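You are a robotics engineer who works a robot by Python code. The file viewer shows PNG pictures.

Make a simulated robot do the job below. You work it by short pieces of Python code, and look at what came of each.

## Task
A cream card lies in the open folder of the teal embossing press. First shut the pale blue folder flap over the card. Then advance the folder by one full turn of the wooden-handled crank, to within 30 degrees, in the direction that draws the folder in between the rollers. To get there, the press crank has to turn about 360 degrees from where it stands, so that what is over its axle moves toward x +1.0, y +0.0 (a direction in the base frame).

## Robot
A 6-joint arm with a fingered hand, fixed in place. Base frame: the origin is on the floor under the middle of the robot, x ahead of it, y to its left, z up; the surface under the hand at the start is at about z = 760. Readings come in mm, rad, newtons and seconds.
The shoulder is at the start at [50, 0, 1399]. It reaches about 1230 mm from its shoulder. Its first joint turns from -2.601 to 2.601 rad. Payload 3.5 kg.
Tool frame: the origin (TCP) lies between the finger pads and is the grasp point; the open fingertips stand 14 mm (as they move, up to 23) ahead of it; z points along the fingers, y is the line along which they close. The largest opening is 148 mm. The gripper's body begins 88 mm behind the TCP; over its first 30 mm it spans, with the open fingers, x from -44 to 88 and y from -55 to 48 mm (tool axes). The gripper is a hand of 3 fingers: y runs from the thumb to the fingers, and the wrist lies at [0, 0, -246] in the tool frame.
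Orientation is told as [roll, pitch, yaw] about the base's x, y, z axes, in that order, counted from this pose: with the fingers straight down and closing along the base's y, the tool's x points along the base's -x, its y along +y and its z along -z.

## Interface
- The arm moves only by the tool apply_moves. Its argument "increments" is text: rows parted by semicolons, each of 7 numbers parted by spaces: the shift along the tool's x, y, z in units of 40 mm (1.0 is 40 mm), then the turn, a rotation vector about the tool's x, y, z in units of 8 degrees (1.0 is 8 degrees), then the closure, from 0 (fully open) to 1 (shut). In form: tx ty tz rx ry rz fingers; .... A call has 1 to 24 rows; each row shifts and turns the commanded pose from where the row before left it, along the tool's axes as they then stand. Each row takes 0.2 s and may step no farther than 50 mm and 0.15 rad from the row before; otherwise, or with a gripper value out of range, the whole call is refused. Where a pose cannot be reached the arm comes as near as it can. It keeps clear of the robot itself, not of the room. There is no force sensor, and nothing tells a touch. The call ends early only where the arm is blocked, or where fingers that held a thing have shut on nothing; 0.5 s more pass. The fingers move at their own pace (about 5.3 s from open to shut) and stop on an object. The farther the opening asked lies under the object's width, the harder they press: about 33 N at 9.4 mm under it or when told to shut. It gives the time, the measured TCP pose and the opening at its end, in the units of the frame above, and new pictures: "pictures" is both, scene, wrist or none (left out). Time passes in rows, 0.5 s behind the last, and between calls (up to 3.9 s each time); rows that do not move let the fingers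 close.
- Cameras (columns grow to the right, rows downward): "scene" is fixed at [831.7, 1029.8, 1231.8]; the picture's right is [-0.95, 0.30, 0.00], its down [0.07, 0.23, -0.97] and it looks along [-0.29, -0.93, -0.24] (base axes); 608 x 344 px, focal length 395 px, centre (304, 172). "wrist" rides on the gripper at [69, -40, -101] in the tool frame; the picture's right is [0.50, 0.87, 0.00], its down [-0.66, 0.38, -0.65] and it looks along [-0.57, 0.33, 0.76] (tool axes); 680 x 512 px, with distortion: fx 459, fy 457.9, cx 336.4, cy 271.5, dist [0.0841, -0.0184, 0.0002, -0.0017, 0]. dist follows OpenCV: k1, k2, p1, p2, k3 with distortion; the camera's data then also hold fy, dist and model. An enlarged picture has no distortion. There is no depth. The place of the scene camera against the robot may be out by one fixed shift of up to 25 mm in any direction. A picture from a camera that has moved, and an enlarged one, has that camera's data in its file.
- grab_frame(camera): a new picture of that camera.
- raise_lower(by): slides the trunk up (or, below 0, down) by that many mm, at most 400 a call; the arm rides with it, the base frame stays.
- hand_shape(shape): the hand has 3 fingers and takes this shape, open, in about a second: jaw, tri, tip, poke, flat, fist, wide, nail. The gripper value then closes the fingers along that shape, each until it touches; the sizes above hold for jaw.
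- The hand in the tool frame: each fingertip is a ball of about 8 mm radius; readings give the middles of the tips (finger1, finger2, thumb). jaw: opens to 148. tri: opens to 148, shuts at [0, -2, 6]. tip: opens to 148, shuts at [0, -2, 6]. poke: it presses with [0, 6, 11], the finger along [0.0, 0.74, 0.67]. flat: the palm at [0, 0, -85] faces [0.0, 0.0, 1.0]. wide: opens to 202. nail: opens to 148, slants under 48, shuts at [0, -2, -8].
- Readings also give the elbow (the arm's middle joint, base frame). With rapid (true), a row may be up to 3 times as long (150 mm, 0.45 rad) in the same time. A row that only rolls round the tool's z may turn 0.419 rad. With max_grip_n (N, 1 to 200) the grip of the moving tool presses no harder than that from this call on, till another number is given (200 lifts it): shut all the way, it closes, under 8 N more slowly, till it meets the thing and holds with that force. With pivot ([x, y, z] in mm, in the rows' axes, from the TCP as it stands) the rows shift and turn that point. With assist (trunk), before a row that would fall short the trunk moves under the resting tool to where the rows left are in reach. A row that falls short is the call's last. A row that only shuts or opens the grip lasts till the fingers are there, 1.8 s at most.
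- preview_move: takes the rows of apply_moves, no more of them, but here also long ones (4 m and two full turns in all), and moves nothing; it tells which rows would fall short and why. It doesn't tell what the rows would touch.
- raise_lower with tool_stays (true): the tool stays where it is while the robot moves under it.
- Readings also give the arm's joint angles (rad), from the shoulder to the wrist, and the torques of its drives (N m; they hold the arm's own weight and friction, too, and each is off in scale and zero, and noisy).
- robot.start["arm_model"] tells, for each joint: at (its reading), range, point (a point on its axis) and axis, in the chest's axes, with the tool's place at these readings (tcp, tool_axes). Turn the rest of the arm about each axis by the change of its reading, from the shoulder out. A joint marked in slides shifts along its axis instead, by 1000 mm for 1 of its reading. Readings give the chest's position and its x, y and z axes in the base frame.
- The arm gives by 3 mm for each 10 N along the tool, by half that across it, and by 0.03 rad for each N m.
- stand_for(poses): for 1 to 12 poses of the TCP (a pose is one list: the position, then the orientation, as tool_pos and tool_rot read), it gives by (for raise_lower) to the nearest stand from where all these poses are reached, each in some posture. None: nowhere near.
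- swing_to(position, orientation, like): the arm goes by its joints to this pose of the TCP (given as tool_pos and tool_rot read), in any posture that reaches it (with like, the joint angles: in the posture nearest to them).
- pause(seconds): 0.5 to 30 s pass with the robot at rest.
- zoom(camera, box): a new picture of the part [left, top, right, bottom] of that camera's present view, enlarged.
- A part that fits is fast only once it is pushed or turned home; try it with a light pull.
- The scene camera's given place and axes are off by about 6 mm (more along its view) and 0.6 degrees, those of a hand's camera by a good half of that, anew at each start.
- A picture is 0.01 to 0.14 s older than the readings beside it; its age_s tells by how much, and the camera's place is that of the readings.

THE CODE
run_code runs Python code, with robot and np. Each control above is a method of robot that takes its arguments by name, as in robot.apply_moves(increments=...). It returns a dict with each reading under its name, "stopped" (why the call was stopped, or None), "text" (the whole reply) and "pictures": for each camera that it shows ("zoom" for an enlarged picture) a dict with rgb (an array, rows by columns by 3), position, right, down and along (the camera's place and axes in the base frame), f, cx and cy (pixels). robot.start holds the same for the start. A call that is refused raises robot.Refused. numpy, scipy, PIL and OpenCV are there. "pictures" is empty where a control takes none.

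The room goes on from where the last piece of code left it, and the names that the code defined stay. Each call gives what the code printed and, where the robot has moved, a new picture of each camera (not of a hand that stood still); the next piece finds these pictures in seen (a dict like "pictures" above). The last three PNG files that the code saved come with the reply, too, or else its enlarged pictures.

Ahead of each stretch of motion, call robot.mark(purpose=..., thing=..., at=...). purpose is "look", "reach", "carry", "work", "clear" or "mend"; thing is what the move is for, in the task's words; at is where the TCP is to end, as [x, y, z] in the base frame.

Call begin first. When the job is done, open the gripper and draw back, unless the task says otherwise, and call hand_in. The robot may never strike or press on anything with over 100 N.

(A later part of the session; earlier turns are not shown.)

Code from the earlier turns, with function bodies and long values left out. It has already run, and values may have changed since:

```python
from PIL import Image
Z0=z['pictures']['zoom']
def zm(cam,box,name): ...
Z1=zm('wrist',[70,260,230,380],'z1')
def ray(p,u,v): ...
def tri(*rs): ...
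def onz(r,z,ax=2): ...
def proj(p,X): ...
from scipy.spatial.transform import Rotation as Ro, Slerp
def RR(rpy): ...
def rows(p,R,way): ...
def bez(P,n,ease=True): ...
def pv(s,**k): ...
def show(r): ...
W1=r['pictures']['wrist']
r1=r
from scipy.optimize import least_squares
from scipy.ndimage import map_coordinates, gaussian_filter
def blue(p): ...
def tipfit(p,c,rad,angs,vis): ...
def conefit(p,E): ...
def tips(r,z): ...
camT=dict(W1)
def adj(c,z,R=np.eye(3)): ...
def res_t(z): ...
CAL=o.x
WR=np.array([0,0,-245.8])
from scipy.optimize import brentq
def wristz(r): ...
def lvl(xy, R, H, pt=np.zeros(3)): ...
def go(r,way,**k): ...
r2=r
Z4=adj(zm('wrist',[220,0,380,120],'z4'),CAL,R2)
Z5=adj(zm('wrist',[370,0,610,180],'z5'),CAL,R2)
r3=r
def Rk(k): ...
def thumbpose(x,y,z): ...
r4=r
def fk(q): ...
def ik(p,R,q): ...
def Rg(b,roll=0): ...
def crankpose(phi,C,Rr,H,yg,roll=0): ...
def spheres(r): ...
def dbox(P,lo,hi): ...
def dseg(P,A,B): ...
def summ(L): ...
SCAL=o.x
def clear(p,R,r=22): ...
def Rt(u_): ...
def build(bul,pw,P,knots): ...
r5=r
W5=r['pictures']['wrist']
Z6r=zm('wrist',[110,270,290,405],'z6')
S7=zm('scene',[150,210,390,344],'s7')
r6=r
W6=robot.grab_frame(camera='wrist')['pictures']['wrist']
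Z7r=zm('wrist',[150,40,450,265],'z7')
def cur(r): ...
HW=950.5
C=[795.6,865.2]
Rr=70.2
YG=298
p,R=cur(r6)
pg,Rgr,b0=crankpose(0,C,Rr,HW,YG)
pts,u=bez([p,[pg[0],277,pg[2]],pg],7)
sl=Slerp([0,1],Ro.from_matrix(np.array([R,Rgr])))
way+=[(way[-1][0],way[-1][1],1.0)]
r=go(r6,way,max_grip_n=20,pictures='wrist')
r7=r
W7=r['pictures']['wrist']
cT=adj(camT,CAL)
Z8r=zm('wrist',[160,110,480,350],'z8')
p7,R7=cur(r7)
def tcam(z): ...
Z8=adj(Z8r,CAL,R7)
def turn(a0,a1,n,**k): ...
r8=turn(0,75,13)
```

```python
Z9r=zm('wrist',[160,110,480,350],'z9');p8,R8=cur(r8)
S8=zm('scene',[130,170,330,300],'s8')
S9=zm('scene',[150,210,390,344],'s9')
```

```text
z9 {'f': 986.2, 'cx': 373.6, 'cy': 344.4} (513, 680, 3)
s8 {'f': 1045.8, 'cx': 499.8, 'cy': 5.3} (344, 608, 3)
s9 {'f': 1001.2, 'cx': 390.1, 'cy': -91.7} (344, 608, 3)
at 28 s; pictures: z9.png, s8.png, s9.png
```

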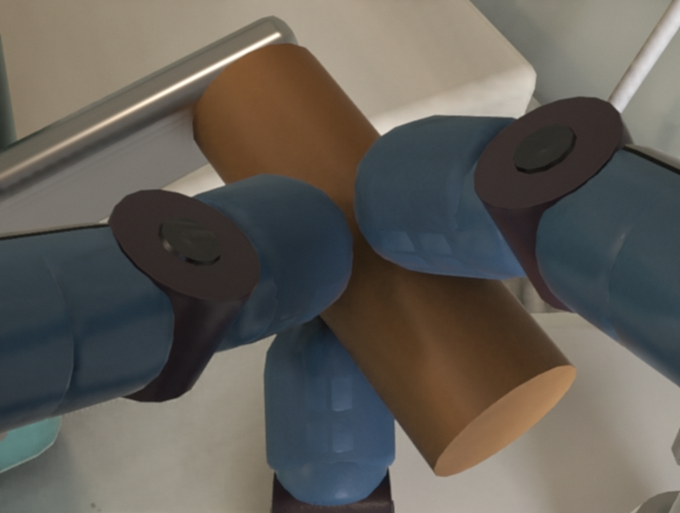

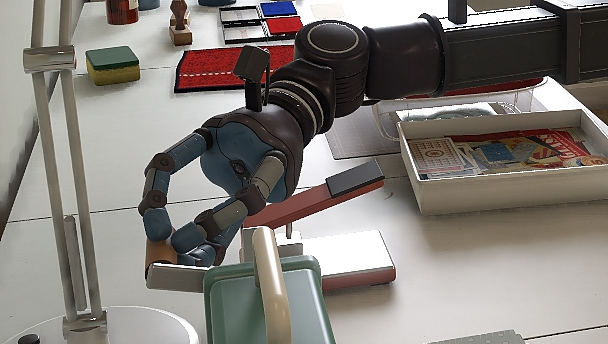

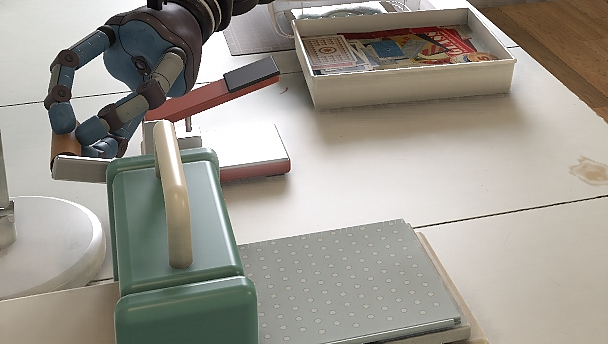

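```python
def wcam(z,p,R):
    c=tcam(z) if 'dist' not in z else dict(cT)
    c['position']=p+R@c['position']
    for k in('right','down','along'):c[k]=R@c[k]
    return c
def report(z,r,e,rt,dia):
    p,R=cur(r);c=wcam(z,p,R)
    E=onz(ray(c,*e),274,1);T=onz(ray(c,*rt),336,1);print('end',E,'root',T,'dia',dia/c['f']*((E-c['position'])@c['along']))
    h=E*0.65+T*0.35;d=h[[0,2]]-C;print('angle',np.degrees(np.arctan2(*d)),'radius',np.hypot(*d))
    for t in r['fingertips']:
        X=p+R@np.array(t);v=(X-h)[[0,2]];print(X.round(1),'dist',np.hypot(*v).round(1),'dir',np.degrees(np.arctan2(*v)).round())
    e_=-R[:,2]*[1,0,1];e_/=np.linalg.norm(e_);print('w',(h-p)@e_,'x',(h-p)@R[:,0])
report(Z8r,r7,(482,437),(226,100),180)
report(Z9r,r8,(506,421),(247,97),172)
print(onz(ray(adj(S8,SCAL),148,277),343,1),onz(ray(adj(S8,SCAL),205,280),343,1))
```

```text
end [794.  274.  933.9] root [794. 336. 934.] dia 21.6086358458512
angle -1.3334792273888274 radius 68.75361972289159
[801.  297.4 948.2] dist 15.9 dir 26.0
[798.8 296.2 918.7] dist 16.0 dir 162.0
[778.9 312.5 936.8] dist 15.3 dir -79.0
w -4.106343724278452 x -1.1660453485618436
end [863.5 274.  877.7] root [861.4 336.  880. ] dia 22.028091737887955
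angle 78.79509790954599 radius 68.47014130261437
[862.4 298.  896.7] dist 18.2 dir -1.0
[851.9 296.6 868.8] dist 14.6 dir -132.0
[847.6 304.5 888.2] dist 18.0 dir -57.0
w -11.579829894231597 x -2.4476482365297065
[871.8 343.  882.3] [833.9 343.  874. ]
at 28 s; pictures: none, as the robot has not moved
```

```python
def rect(z,r,e):
    p,R=cur(r);c=wcam(z,p,R);E=onz(ray(c,*e),274,1)
    g=np.linspace(-12,12,240);X,Zz=np.meshgrid(g,-g);P=np.stack([E[0]+X,0*X+274,E[2]+Zz],-1)-c['position']
    u=c['cx']+c['f']*(P@c['right'])/(P@c['along']);v=c['cy']+c['f']*(P@c['down'])/(P@c['along'])
    im=map_coordinates(gaussian_filter(z['rgb'].astype(float).sum(2),1.2),[v-.5,u-.5],order=1);m=np.hypot(X,Zz)<9.3
    return np.clip(128+(im-im[m].mean())/im[m].std()*45,0,255).astype(np.uint8)
Image.fromarray(np.hstack([rect(Z7r,r6,(479.5,353.5)),rect(Z8r,r7,(482,437)),rect(Z9r,r8,(506,421))])).resize((1080,360)).save('ends.png')
def force(r,ref=None):
    q=np.array(r['joint angles']);J=[];G=[]
    for i in (0,2,3,4,5):
        d=np.zeros(7);d[i]=1e-4;P0,Q0_=fk(q);P1,Q1=fk(q+d);J.append((P1-P0)/1e-4/1000);G.append(((Q1-Q0_)[2,2])/1e-4)
    tau=np.array(r['joint torques'])[[0,2,3,4,5]]-1.1*np.array(G)
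    F=np.linalg.lstsq(np.array(J)*np.array([1,1,1,5,5])[:,None],tau*[1,1,1,5,5],rcond=None)[0];return F.round(1),(tau-np.array(J)@F).round(2)
for rr in (r3,r4,r5,r6,r7,r8): print(force(rr))
```

```text
(array([ 0.4, -0.2, -0.8]), array([ 0.2 ,  0.18,  0.05,  0.03, -0.04]))
(array([ 0.2, -0.5, -1.7]), array([ 0.03,  0.06, -0.02,  0.  , -0.01]))
(array([-0.1, -0. ,  0.1]), array([-0.53, -0.11, -0.18, -0.01,  0.09]))
(array([-0.2, -0.3,  0.2]), array([ 0.09,  0.07, -0.02,  0.  , -0.01]))
(array([ 1.3, -1.8,  0.2]), array([ 0.49,  0.32, -0.08,  0.01, -0.08]))
(array([ 9.4, -0.2, -0.8]), array([ 0.15,  0.68, -0.58,  0.01, -0.03]))
at 28 s; pictures: ends.png
```

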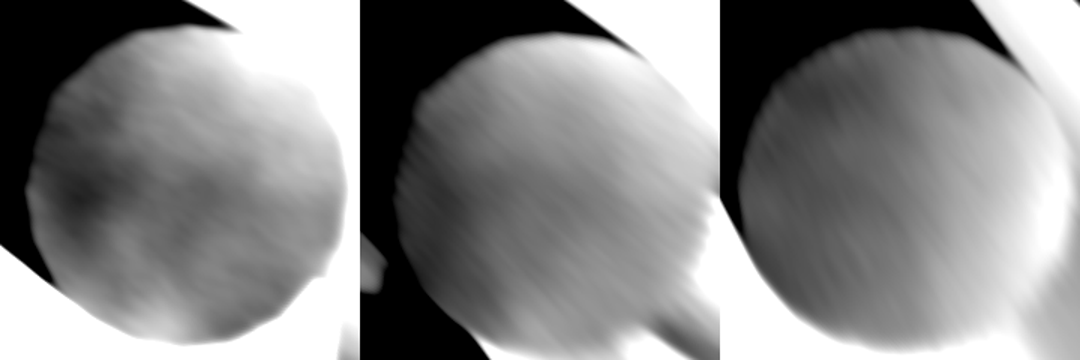

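```python
RO=31.0;CL=1-2*(RO-8)/148;F1=tips(RO,5.5)[0];RP=69.5;YP=289.5
def pushpose(psi,rp=RP):
    t=np.array([C[0]+rp*np.sin(psi),YP,C[1]+rp*np.cos(psi)])
    b=brentq(lambda b:(t+Rg(b,60)[0]@(WR-F1))[2]-HW,0,2);R=Rg(b,60)[0]
    return t-R@F1,R,b
def chain(r): return [np.array([[rr*np.cos(an),rr*np.sin(an),z] for rr,z in [(r,5.5),(r+14.5,-10.5),(r+26.5,-42),(41,-87)]]) for an in np.radians([30,150,-90])]
def crankclear(p,R,phi,r=RO):
    h=np.array([C[0]+70*np.sin(phi),C[1]+70*np.cos(phi)]);out={}
    for i,ch in enumerate(chain(r)):
        P=np.concatenate([np.linspace(ch[k],ch[k+1],10) for k in range(3)])@R.T+p
        d=np.hypot(np.maximum(0,np.linalg.norm(P[:,[0,2]]-h,axis=1)-11),np.maximum(0,274-P[:,1]))-8.5
        out['rod%d'%i]=d.min();out['lever%d'%i]=336-P[:,1].max()-9
    return out
q=np.array(r8['joint angles']);L=[]
for ps in np.radians(np.arange(60,351,10)):
    p,R,b=pushpose(ps);q=ik(p,R,q);c=clear(p,R,RO);c.pop('crank0');c.update(crankclear(p,R,ps+np.radians(15)));L.append(c)
    if round(np.degrees(ps))%30==0: print(round(np.degrees(ps)),p.round(),round(np.degrees(b)),q.round(2),round(c['post']),round(c['stapler']),round(c['rod0'],1))
print(summ(L))
pa,Ra,ba=crankpose(np.radians(75),C,Rr,HW,YG);PS0=59
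pb,Rb,bb=pushpose(np.radians(PS0));ta=pa+Ra@F1;tb=pb+Rb@F1;print(ta,tb)
mend=[(pa,Ra,CL)];L=[]
for u_ in bez([[0,0,0],[1,0,0]],11)[1]:
    t=ta+(tb-ta)*u_;b=brentq(lambda b:(t+Rg(b,60*u_)[0]@(WR-F1))[2]-HW,0,2);R=Rg(b,60*u_)[0];p=t-R@F1
    mend.append((p,R,CL));c=clear(p,R,RO);c.pop('crank0');c.update(crankclear(p,R,np.radians(78)));L.append(c)
print(summ(L));s=rows(pa,Ra,mend);print(robot.preview_move(increments=s)['text'])
```

```text
60 [830. 305. 907.] 74 [-0.18  0.    0.1   0.1   1.3  -0.73  1.46] 41 12 -1.6
90 [841. 305. 878.] 63 [-0.18  0.    0.11  0.11  1.15 -0.8   1.73] 32 16 -1.5
120 [835. 305. 848.] 50 [-0.17  0.    0.12  0.12  1.01 -0.91  1.99] 42 20 -1.3
150 [813. 305. 826.] 38 [-0.17  0.    0.12  0.12  0.94 -1.02  2.19] 68 20 -1.3
180 [781. 305. 818.] 33 [-0.18  0.    0.11  0.11  0.91 -1.06  2.27] 91 14 -1.3
210 [744. 305. 826.] 38 [-0.19  0.    0.08  0.08  0.93 -1.    2.2 ] 128 10 -1.3
240 [715. 305. 848.] 50 [-0.21  0.    0.06  0.06  1.   -0.88  2.02] 162 23 -1.3
270 [702. 305. 878.] 63 [-0.23  0.    0.04  0.04  1.12 -0.76  1.76] 171 37 -1.3
300 [709. 305. 907.] 74 [-0.23  0.    0.04  0.04  1.29 -0.68  1.48] 161 48 -1.5
330 [734. 305. 929.] 82 [-0.22  0.    0.05  0.05  1.43 -0.66  1.26] 135 47 -1.7
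{'table': 22, 'press': 24, 'carry': 60, 'bed': 39, 'stapler': 10, 'post': 32, 'head': 60, 'lbase': 13, 'rod0': -2, 'lever0': 38, 'rod1': 7, 'lever1': 8, 'rod2': 7, 'lever2': 8}
[882.20651749 292.25003649 904.38053945] [855.1731274  289.5        900.99514621]
{'table': 66, 'press': 19, 'carry': 54, 'bed': 62, 'stapler': 12, 'post': 15, 'head': 59, 'lbase': 48, 'rod0': 3, 'lever0': 35, 'rod1': 5, 'lever1': 8, 'rod2': 12, 'lever2': 2}
every row is in reach
fingertips at the last pose, as now bent (base frame): [[843.0, 299.0, 912.0], [820.0, 315.0, 900.0], [829.0, 309.0, 919.0]]
at 28 s; pictures: scene, wrist
```

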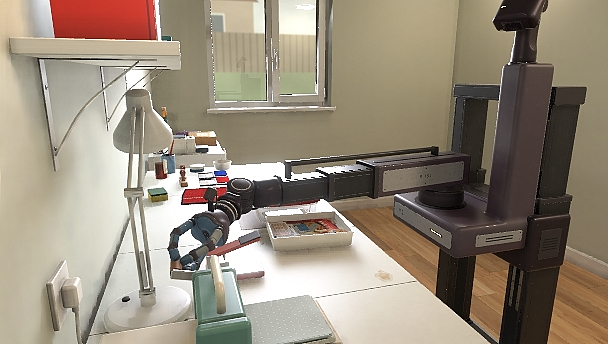

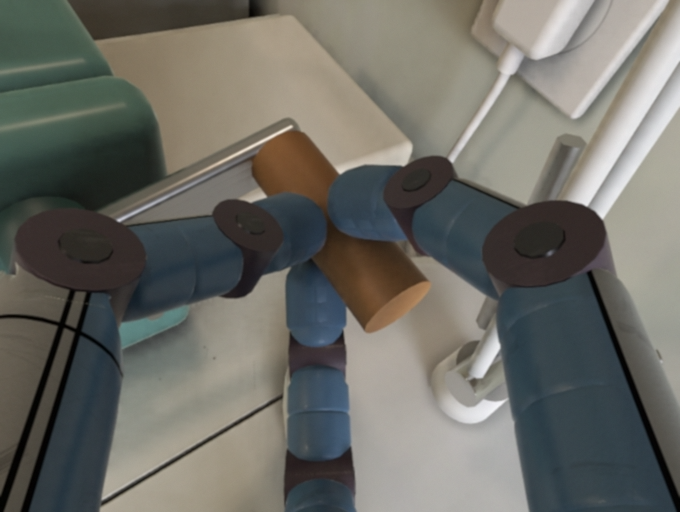

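```python
n=len(mend)-1
mend2=[mend[0]]+[(p+[0,-3*np.sin(np.pi*(i+1)/n),0],R,c) for i,(p,R,c) in enumerate(mend[1:])]
robot.mark(purpose='mend',thing='wooden-handled crank',at=[float(x) for x in pb])
r=robot.apply_moves(increments=rows(pa,Ra,mend2),pictures='wrist');show(r);r9=r;print(r['text'][:300])
print('aim',pb.round(1),'is',cur(r)[0].round(1),np.degrees(Ro.from_matrix(cur(r)[1]@Rb.T).as_rotvec()).round(2))
```

```text
stopped None
time_s 32.6
tool_pos [828.4, 303.7, 910.0]
tool_rot [-1.387, 0.311, 2.515]
finger_gap 45.7
fingertips [[27.6, 15.1, 5.7], [-26.8, 15.8, 6.2], [0.4, -31.1, 6.0]]
joint angles [-0.183, 0.0, 0.103, 0.094, 1.306, -0.724, 1.454]
joint torques [-0.57, -0.01, 0.44, 0.29, 0.59, 0.26, -0.01]
chest position [-1.1, -0.2, 951.6]
time_s: 32.6
tool_pos: [828.4, 303.7, 910.0]
tool_rot: [-1.387, 0.311, 2.515]
finger_gap: 45.7
shape: jaw
fingertips: [[27.6, 15.1, 5.7], [-26.8, 15.8, 6.2], [0.4, -31.1, 6.0]]
joint angles: [-0.183, 0.0, 0.103, 0.094, 1.306, -0.724, 1.454]
joint torques: [-0.57, -0.01, 0.44, 0.29, 0.59, 0.26, -0.01
aim [828.9 305.2 908.3] is [828.5 304.  907.8] [-0.16 -0.03 -0.12]
at 33 s; pictures: scene, wrist
```

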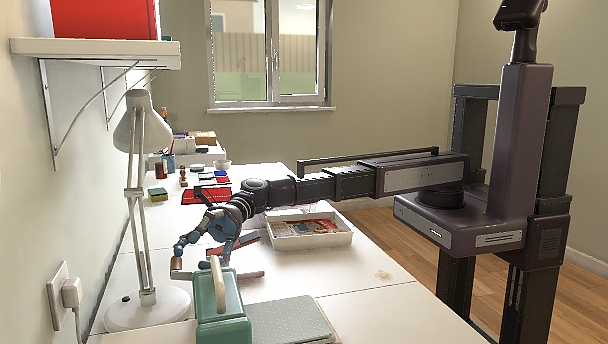

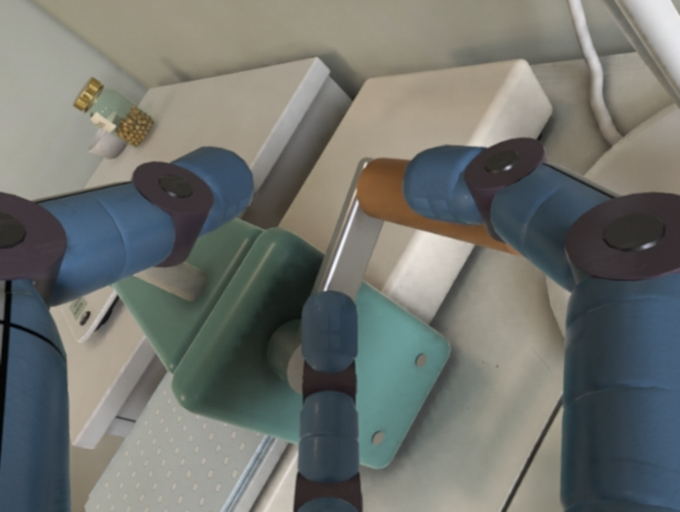

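```python
W9=r9['pictures']['wrist'];c=wcam(W9,*cur(r9))
T=onz(ray(c,370,188),336,1);d=T[[0,2]]-C;print('root',T,np.degrees(np.arctan2(*d)),np.hypot(*d))
print('screws',onz(ray(c,421,360),351,1),onz(ray(c,378,438),351,1))
assert abs(np.hypot(*d)-70)<4 and 72<np.degrees(np.arctan2(*d))<90
def push(a0,a1,n):
    v=np.ones(n);v[[0,-1]]=0.45;v[[1,-2]]=0.85;ph=a0+(a1-a0)*np.cumsum(v)/v.sum()
    P=[pushpose(np.radians(x))[:2] for x in np.r_[a0,ph]]
    s=rows(P[0][0],P[0][1],[(p,R,CL) for p,R in P[1:]])
    t=robot.preview_move(increments=s)['text'];assert t.startswith('every'),t
    robot.mark(purpose='work',thing='wooden-handled crank',at=[float(x) for x in P[-1][0]])
    r=robot.apply_moves(increments=s,pictures='wrist');show(r);print('aim',P[-1][0].round(1),'is',cur(r)[0].round(1),'force',force(r)[0])
    p,R=cur(r);h=[C[0]+Rr*np.sin(np.radians(a1+14)),C[1]+Rr*np.cos(np.radians(a1+14))]
    print('expect end, root, hub, screws',[proj(cT,R.T@(np.array(X)-p)).round() for X in ([h[0],274,h[1]],[h[0],336,h[1]],[C[0],336,C[1]],[774,351,792],[817,351,792])])
    return r
r10=push(PS0,190,22)
```

```text
root [859.3 336.  882.4] 74.88958653370095 65.98128522543335
screws [815.5 351.  789.7] [771.8 351.  789.7]
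Traceback (most recent call last):
  File "code34", line 4, in <module>
    assert abs(np.hypot(*d)-70)<4 and 72<np.degrees(np.arctan2(*d))<90
           ^^^^^^^^^^^^^^^^^^^^^^^^^^^^^^^^^^^^^^^^^^^^^^^^^^^^^^^^^^^
AssertionError
at 33 s; pictures: none, as the robot has not moved
```

```python
Z10=zm('wrist',[320,110,540,275],'z10');Z11=zm('wrist',[230,290,470,470],'z11');S10=zm('scene',[150,215,270,295],'s10')
c=wcam(Z10,*cur(r9))
for an in (75,79):
    h=[C[0]+Rr*np.sin(np.radians(an)),C[1]+Rr*np.cos(np.radians(an))]
    print([proj(c,[h[0],y,h[1]]).round() for y in (336,274)],proj(adj(S10,SCAL),[h[0],336,h[1]]).round())
print(proj(wcam(Z11,*cur(r9)),[C[0],336,C[1]]),proj(wcam(Z11,*cur(r9)),[C[0],351,C[1]]))
p,R=cur(r9);print('f1 in scene',proj(adj(S10,SCAL),p+R@tips(32.5,4.2)[0]))
```

```text
z10 {'f': 1436.4, 'cx': 51.1, 'cy': 501.8} (513, 680, 3)
z11 {'f': 1307.6, 'cx': 301.3, 'cy': -48.9} (513, 680, 3)
s10 {'f': 1699.5, 'cx': 708.2, 'cy': -184.9} (344, 608, 3)
[array([168., 206.]), array([641., 277.])] [157. 244.]
[array([198., 221.]), array([670., 296.])] [155. 254.]
[235.2235645  194.36406132] [179.84504608 151.45934936]
f1 in scene [174.24399327 156.83595326]
at 33 s; pictures: z10.png, z11.png, s10.png
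```

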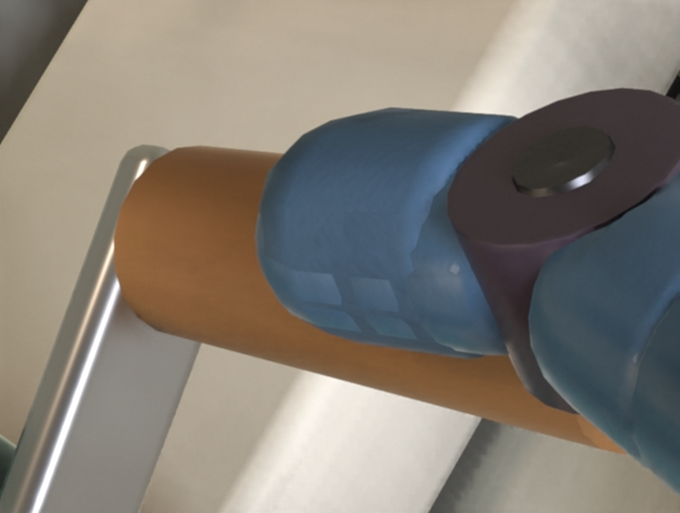

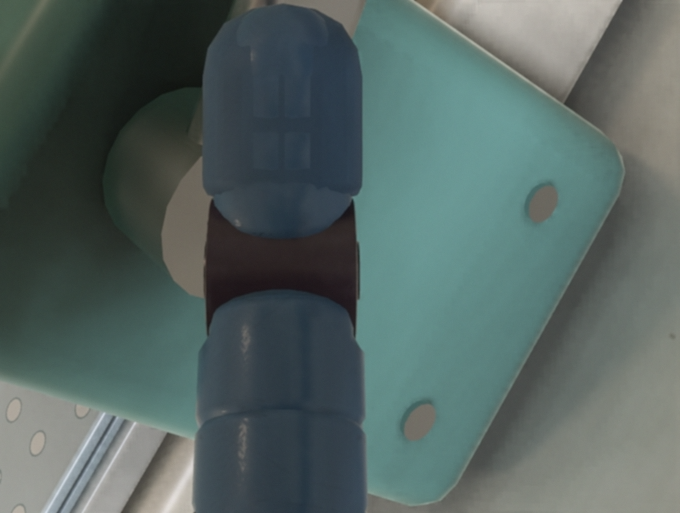

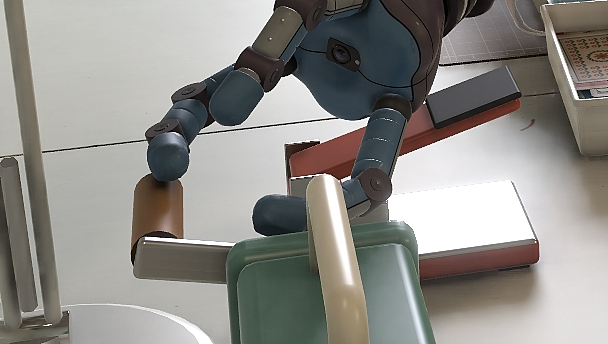

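```python
def pose_any(r):
    P,Q=fk(r['joint angles']);R=Ro.from_matrix(np.array([Q,RR(r['tool_rot'])])).mean().as_matrix()
    return (P+np.array([0,0,r['chest position'][2]])-[0.4,0,0.4]+np.array(r['tool_pos']))/2,R
PO=[pose_any(robot.start),pose_any(r1),pose_any(r2),pose_any(r5),cur(r6),cur(r7),cur(r8),cur(r9)]
OB=[(0,Z1,'e0',(108,285)),(0,Z1,'r0',(367,368)),(0,Z1,'hub',(444,168)),(0,Z1,'knob',(18,194)),(0,Z0,'flap',(524,463)),(1,W1,'flap',(203,87)),(0,Z0,'c1',(327,256)),(0,Z0,'c2',(436,303)),
(2,Z5,'c1',(127,73)),(2,Z5,'c2',(304,223)),(2,Z4,'r0',(250,152)),(2,Z5,'flap',(306,416)),
(3,Z6r,'e0',(482,454.5)),(3,Z6r,'r0',(287,107)),(3,Z6r,'hub',(194,353)),(3,Z6r,'s2',(191,436)),(3,W5,'s1',(101,407)),(3,W5,'knob',(377,446)),
(4,Z7r,'e0',(479.5,353.5)),(4,Z7r,'r0',(266,101)),(4,Z7r,'hub',(155,403)),(4,W6,'s1',(132,297)),(4,W6,'s2',(205,281)),(4,W6,'knob',(464,374)),
(5,Z8r,'e1',(482,437)),(5,Z8r,'r1',(226,100)),(5,Z8r,'hub',(105,398)),(5,W7,'s2',(196,347)),
(6,Z9r,'e2',(506,421)),(6,Z9r,'r2',(247,97)),
(7,Z10,'r3',(172,240)),(7,Z11,'hub',(212,222)),(7,Z11,'s2',(542,203)),(7,Z11,'s1',(420,421))]
free=dict(knob=[975,222,778],flap=[744,567,941],c1=[742,408,822],c2=[742,497,823],s1=[773,351,791],s2=[816,351,791]);names=list(free)
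def unpack(z):
    cal=z[:7];cx,cz,rr,ye,yr=z[7:12];an=z[12:16];P={n:z[16+3*i:19+3*i] for i,n in enumerate(names)};P['hub']=np.array([cx,yr,cz])
    for i in range(4):
        x=cx+rr*np.sin(np.radians(an[i]));zz=cz+rr*np.cos(np.radians(an[i]));P['e%d'%i]=np.array([x,ye,zz]);P['r%d'%i]=np.array([x,yr,zz])
    return cal,P,z[34:].reshape(-1,6)
def resb(z):
    cal,P,D=unpack(z);c0=adj(camT,cal);out=[res_t(cal),(D[:,:3]/0.6).ravel(),(D[:,3:]/0.08).ravel()]
    for i,pic,n,uv in OB:
        c=dict(c0)
        if 'dist' not in pic: c.pop('dist');c.update(f=pic['f'],cx=pic['cx'],cy=pic['cy'])
        p,R=PO[i];R=Ro.from_rotvec(np.radians(D[i,3:])).as_matrix()@R
        out.append((proj(c,R.T@(P[n]-p-D[i,:3]))-uv)*459/c['f']/1.0)
    return np.concatenate(out)
z0=np.r_[CAL,795,865,70,274,336,0,0,78,78,np.ravel(list(free.values())),np.zeros(48)]
o=least_squares(resb,z0,loss='soft_l1');cal,P,D=unpack(o.x);sd=np.sqrt(np.diag(np.linalg.inv(o.jac.T@o.jac)))
print(cal.round(2),o.x[7:16].round(1),sd[7:16].round(1),np.std(o.fun));print({k:v.round(1) for k,v in P.items()});print(D.round(2))
```

```text
[-0.33  4.83  1.67  0.12  0.02  0.11  2.11] [ 7.933e+02  8.660e+02  6.940e+01  2.734e+02  3.346e+02  1.000e-01
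 -7.000e-01  7.650e+01  7.690e+01] [0.7 1.1 0.5 0.6 0.8 0.4 0.5 1.  0.8] 0.6581190537668088
{'knob': array([968.9, 222.4, 783.4]), 'flap': array([744.9, 566. , 939.5]), 'c1': array([744.2, 405.7, 821.9]), 'c2': array([744.3, 494.7, 823.3]), 's1': array([772.8, 353.1, 788.4]), 's2': array([816.4, 352.7, 788.7]), 'hub': array([793.3, 334.6, 866. ]), 'e0': array([793.4, 273.4, 935.4]), 'r0': array([793.4, 334.6, 935.4]), 'e1': array([792.4, 273.4, 935.4]), 'r1': array([792.4, 334.6, 935.4]), 'e2': array([860.8, 273.4, 882.3]), 'r2': array([860.8, 334.6, 882.3]), 'e3': array([860.9, 273.4, 881.7]), 'r3': array([860.9, 334.6, 881.7])}
[[-0.03  0.01 -0.06  0.01 -0.    0.02]
 [-0.28 -0.36 -0.09 -0.02  0.02 -0.01]
 [-0.03  0.13 -0.01  0.02  0.01 -0.02]
 [-0.16 -0.63 -0.38 -0.03  0.02 -0.  ]
 [-0.13 -0.03  0.96 -0.01  0.02 -0.  ]
 [-0.13 -0.06  0.13  0.   -0.    0.  ]
 [ 0.22  0.46  0.05  0.01 -0.   -0.01]
 [ 1.01  0.4  -0.23  0.02 -0.01 -0.01]]
at 33 s; pictures: none, as the robot has not moved
```

```python
cT=adj(camT,cal);last=(pb,Rb);C=[793.5,866.2];Rr=69.6;YP=289.0
def push(a0,a1,n):
    global last
    v=np.ones(n);v[[0,-1]]=0.45;v[[1,-2]]=0.85;ph=a0+(a1-a0)*np.cumsum(v)/v.sum()
    P=[pushpose(np.radians(x),69.0)[:2] for x in ph]
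    s=rows(last[0],last[1],[(p,R,CL) for p,R in P])
    t=robot.preview_move(increments=s)['text'];assert t.startswith('every'),t
    robot.mark(purpose='work',thing='wooden-handled crank',at=[float(x) for x in P[-1][0]])
    r=robot.apply_moves(increments=s,pictures='wrist');last=P[-1];show(r);print('aim',P[-1][0].round(1),'is',cur(r)[0].round(1),'force',force(r)[0])
    p,R=cur(r);h=[C[0]+Rr*np.sin(np.radians(a1+14)),C[1]+Rr*np.cos(np.radians(a1+14))]
    print('expect end, root, hub, screws',[proj(cT,R.T@(np.array(X)-p)).round() for X in ([h[0],273.4,h[1]],[h[0],334.6,h[1]],[C[0],334.6,C[1]],[772.8,353,788.5],[816.4,353,788.5])])
    return r
r10=push(PS0,195,22)
```

```text
stopped None
time_s 37.7
tool_pos [762.0, 305.4, 822.1]
tool_rot [-0.997, -0.253, 2.527]
finger_gap 46.2
fingertips [[26.9, 15.4, 6.1], [-26.8, 15.8, 6.2], [0.4, -31.1, 6.0]]
joint angles [-0.187, 0.0, 0.099, 0.091, 0.913, -1.037, 2.243]
joint torques [0.06, -0.02, -2.49, -2.27, 0.62, -0.24, 0.05]
chest position [-1.0, -0.2, 951.7]
aim [759.8 304.7 821.8] is [761.2 305.3 821.2] force [-2.4 -0.8 -0.6]
expect end, root, hub, screws [array([460., 270.]), array([321., 224.]), array([ 99., 123.]), array([331., 176.]), array([327.,  46.])]
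at 38 s; pictures: scene, wrist
```

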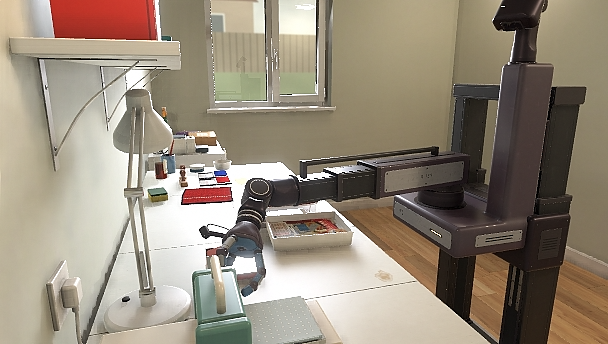

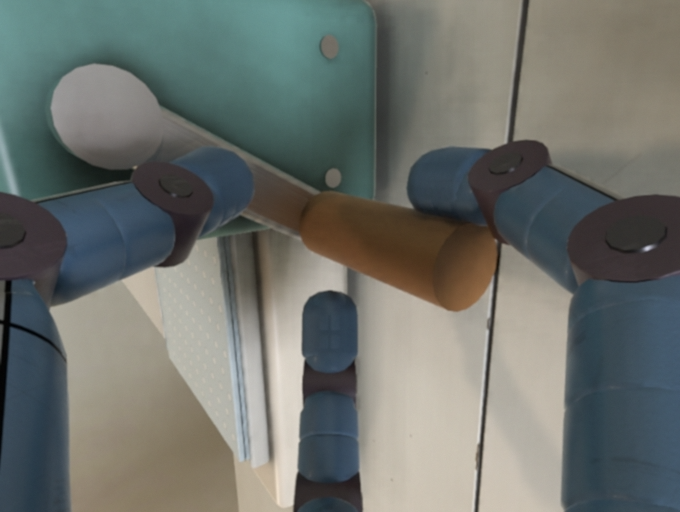

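```python
r11=push(195,346.5,24)
S11=zm('scene',[180,215,270,285],'s11');S12=zm('scene',[150,210,390,344],'s12')
```

```text
stopped None
time_s 43.1
tool_pos [749.7, 304.7, 936.5]
tool_rot [-1.502, 0.452, 2.468]
finger_gap 46.0
fingertips [[27.0, 15.0, 6.2], [-26.8, 15.8, 6.2], [0.4, -31.1, 6.0]]
joint angles [-0.213, 0.0, 0.061, 0.052, 1.471, -0.656, 1.196]
joint torques [0.02, 0.02, 1.84, 1.52, 0.66, 0.4, -0.09]
chest position [-1.2, -0.2, 951.7]
aim [750.2 304.7 935.8] is [749.4 304.5 935.4] force [ 1.7  0.3 -0. ]
expect end, root, hub, screws [array([520., 125.]), array([360., 126.]), array([446., 254.]), array([460., 362.]), array([503., 299.])]
s11 {'f': 1942.2, 'cx': 692.2, 'cy': -211.3} (344, 608, 3)
s12 {'f': 1001.2, 'cx': 390.1, 'cy': -91.7} (344, 608, 3)
at 43 s; pictures: scene, wrist, s11.png, s12.png
```

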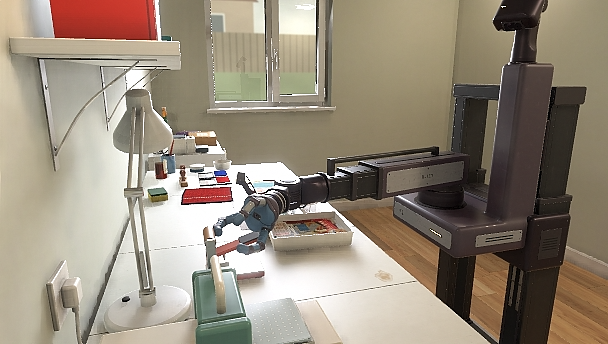

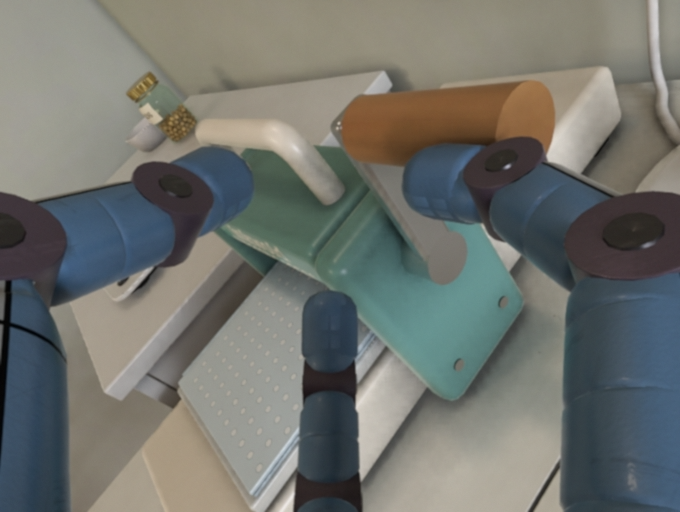

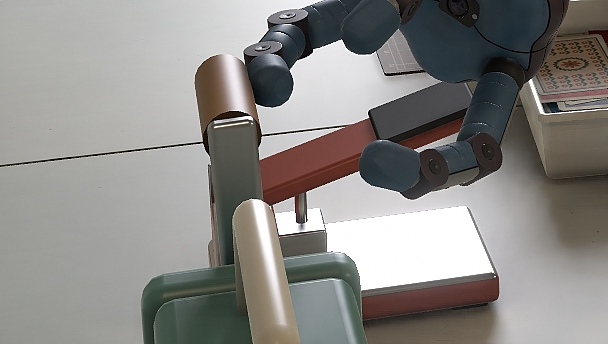

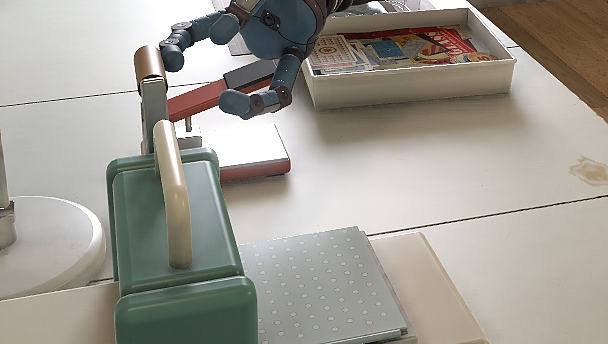

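```python
p,R=cur(r11);pts,u=bez([p,[667,272,p[2]]],10)
way=[(q,R,CL if i<3 else 0.0) for i,q in enumerate(pts)]
print(summ([clear(q,R,31 if i<4 else 60) for i,q in enumerate(pts)]))
robot.mark(purpose='clear',thing='wooden-handled crank',at=[667,272,float(p[2]+130)])
r=go(r11,way);show(r)
assert r['stopped'] is None
r=robot.raise_lower(by=130);show(r)
S13=zm('scene',[180,215,270,285],'s13');S14=zm('scene',[150,210,390,344],'s14')
print('folder corner before',onz(ray(adj(S7,SCAL),415,217),825),'after',onz(ray(adj(S14,SCAL),358,226),825))
```

```text
{'table': 90, 'press': 31, 'carry': 77, 'bed': 67, 'stapler': 42, 'post': 124, 'head': 119, 'lbase': 154, 'crank0': 1}
stopped None
time_s 45.6
tool_pos [668.9, 272.8, 935.9]
tool_rot [-1.509, 0.454, 2.468]
finger_gap 147.8
fingertips [[70.7, 40.8, 5.9], [-71.2, 41.7, 5.9], [-0.1, -82.5, 6.0]]
joint angles [-0.183, 0.0, 0.017, 0.01, 1.482, -0.689, 1.185]
joint torques [-0.49, 0.0, -0.08, -0.19, 0.59, 0.12, -0.01]
chest position [1.2, 0.4, 950.5]
stopped None
time_s 47.6
tool_pos [668.6, 271.5, 1066.9]
tool_rot [-1.506, 0.452, 2.471]
finger_gap 147.8
fingertips [[70.7, 40.8, 5.9], [-71.2, 41.7, 5.9], [-0.1, -82.5, 6.0]]
joint angles [-0.182, 0.0, 0.017, 0.01, 1.478, -0.689, 1.187]
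joint torques [-0.25, 0.0, -0.27, 0.03, 0.58, 0.04, 0.04]
chest position [1.2, -0.1, 1081.1]
s13 {'f': 1942.2, 'cx': 692.2, 'cy': -211.3} (344, 608, 3)
s14 {'f': 1001.2, 'cx': 390.1, 'cy': -91.7} (344, 608, 3)
folder corner before [609.1 390.8 825. ] after [654.7 390.4 825. ]
at 48 s; pictures: scene, wrist, s13.png, s14.png
```

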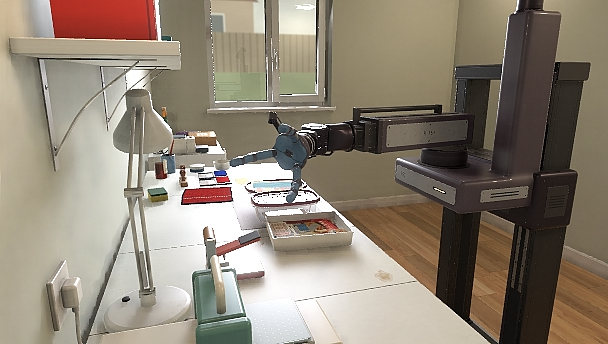

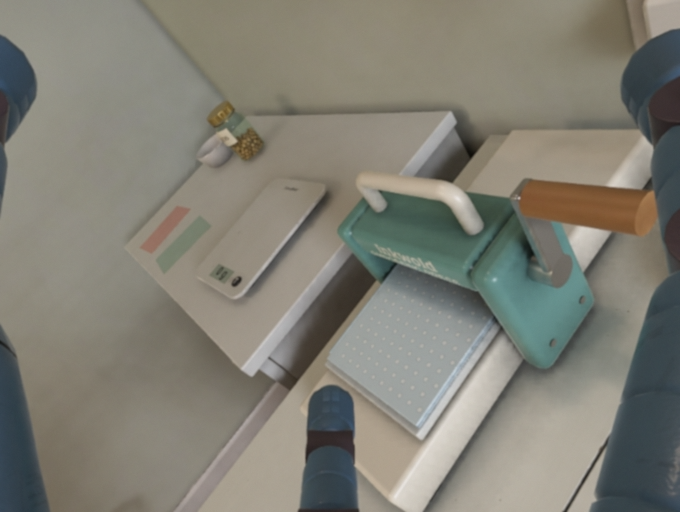

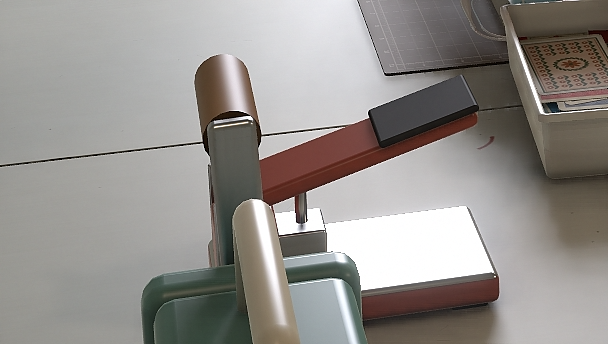

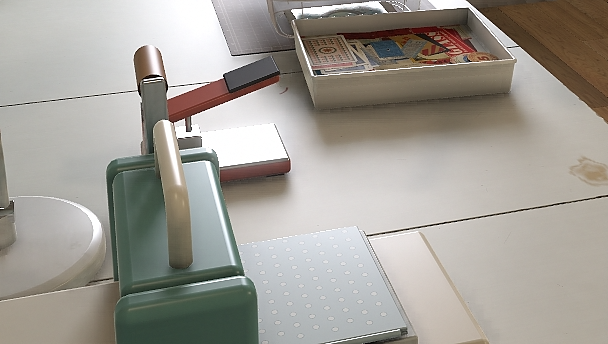

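Request:
hand_in()

```text
Handed in.
```

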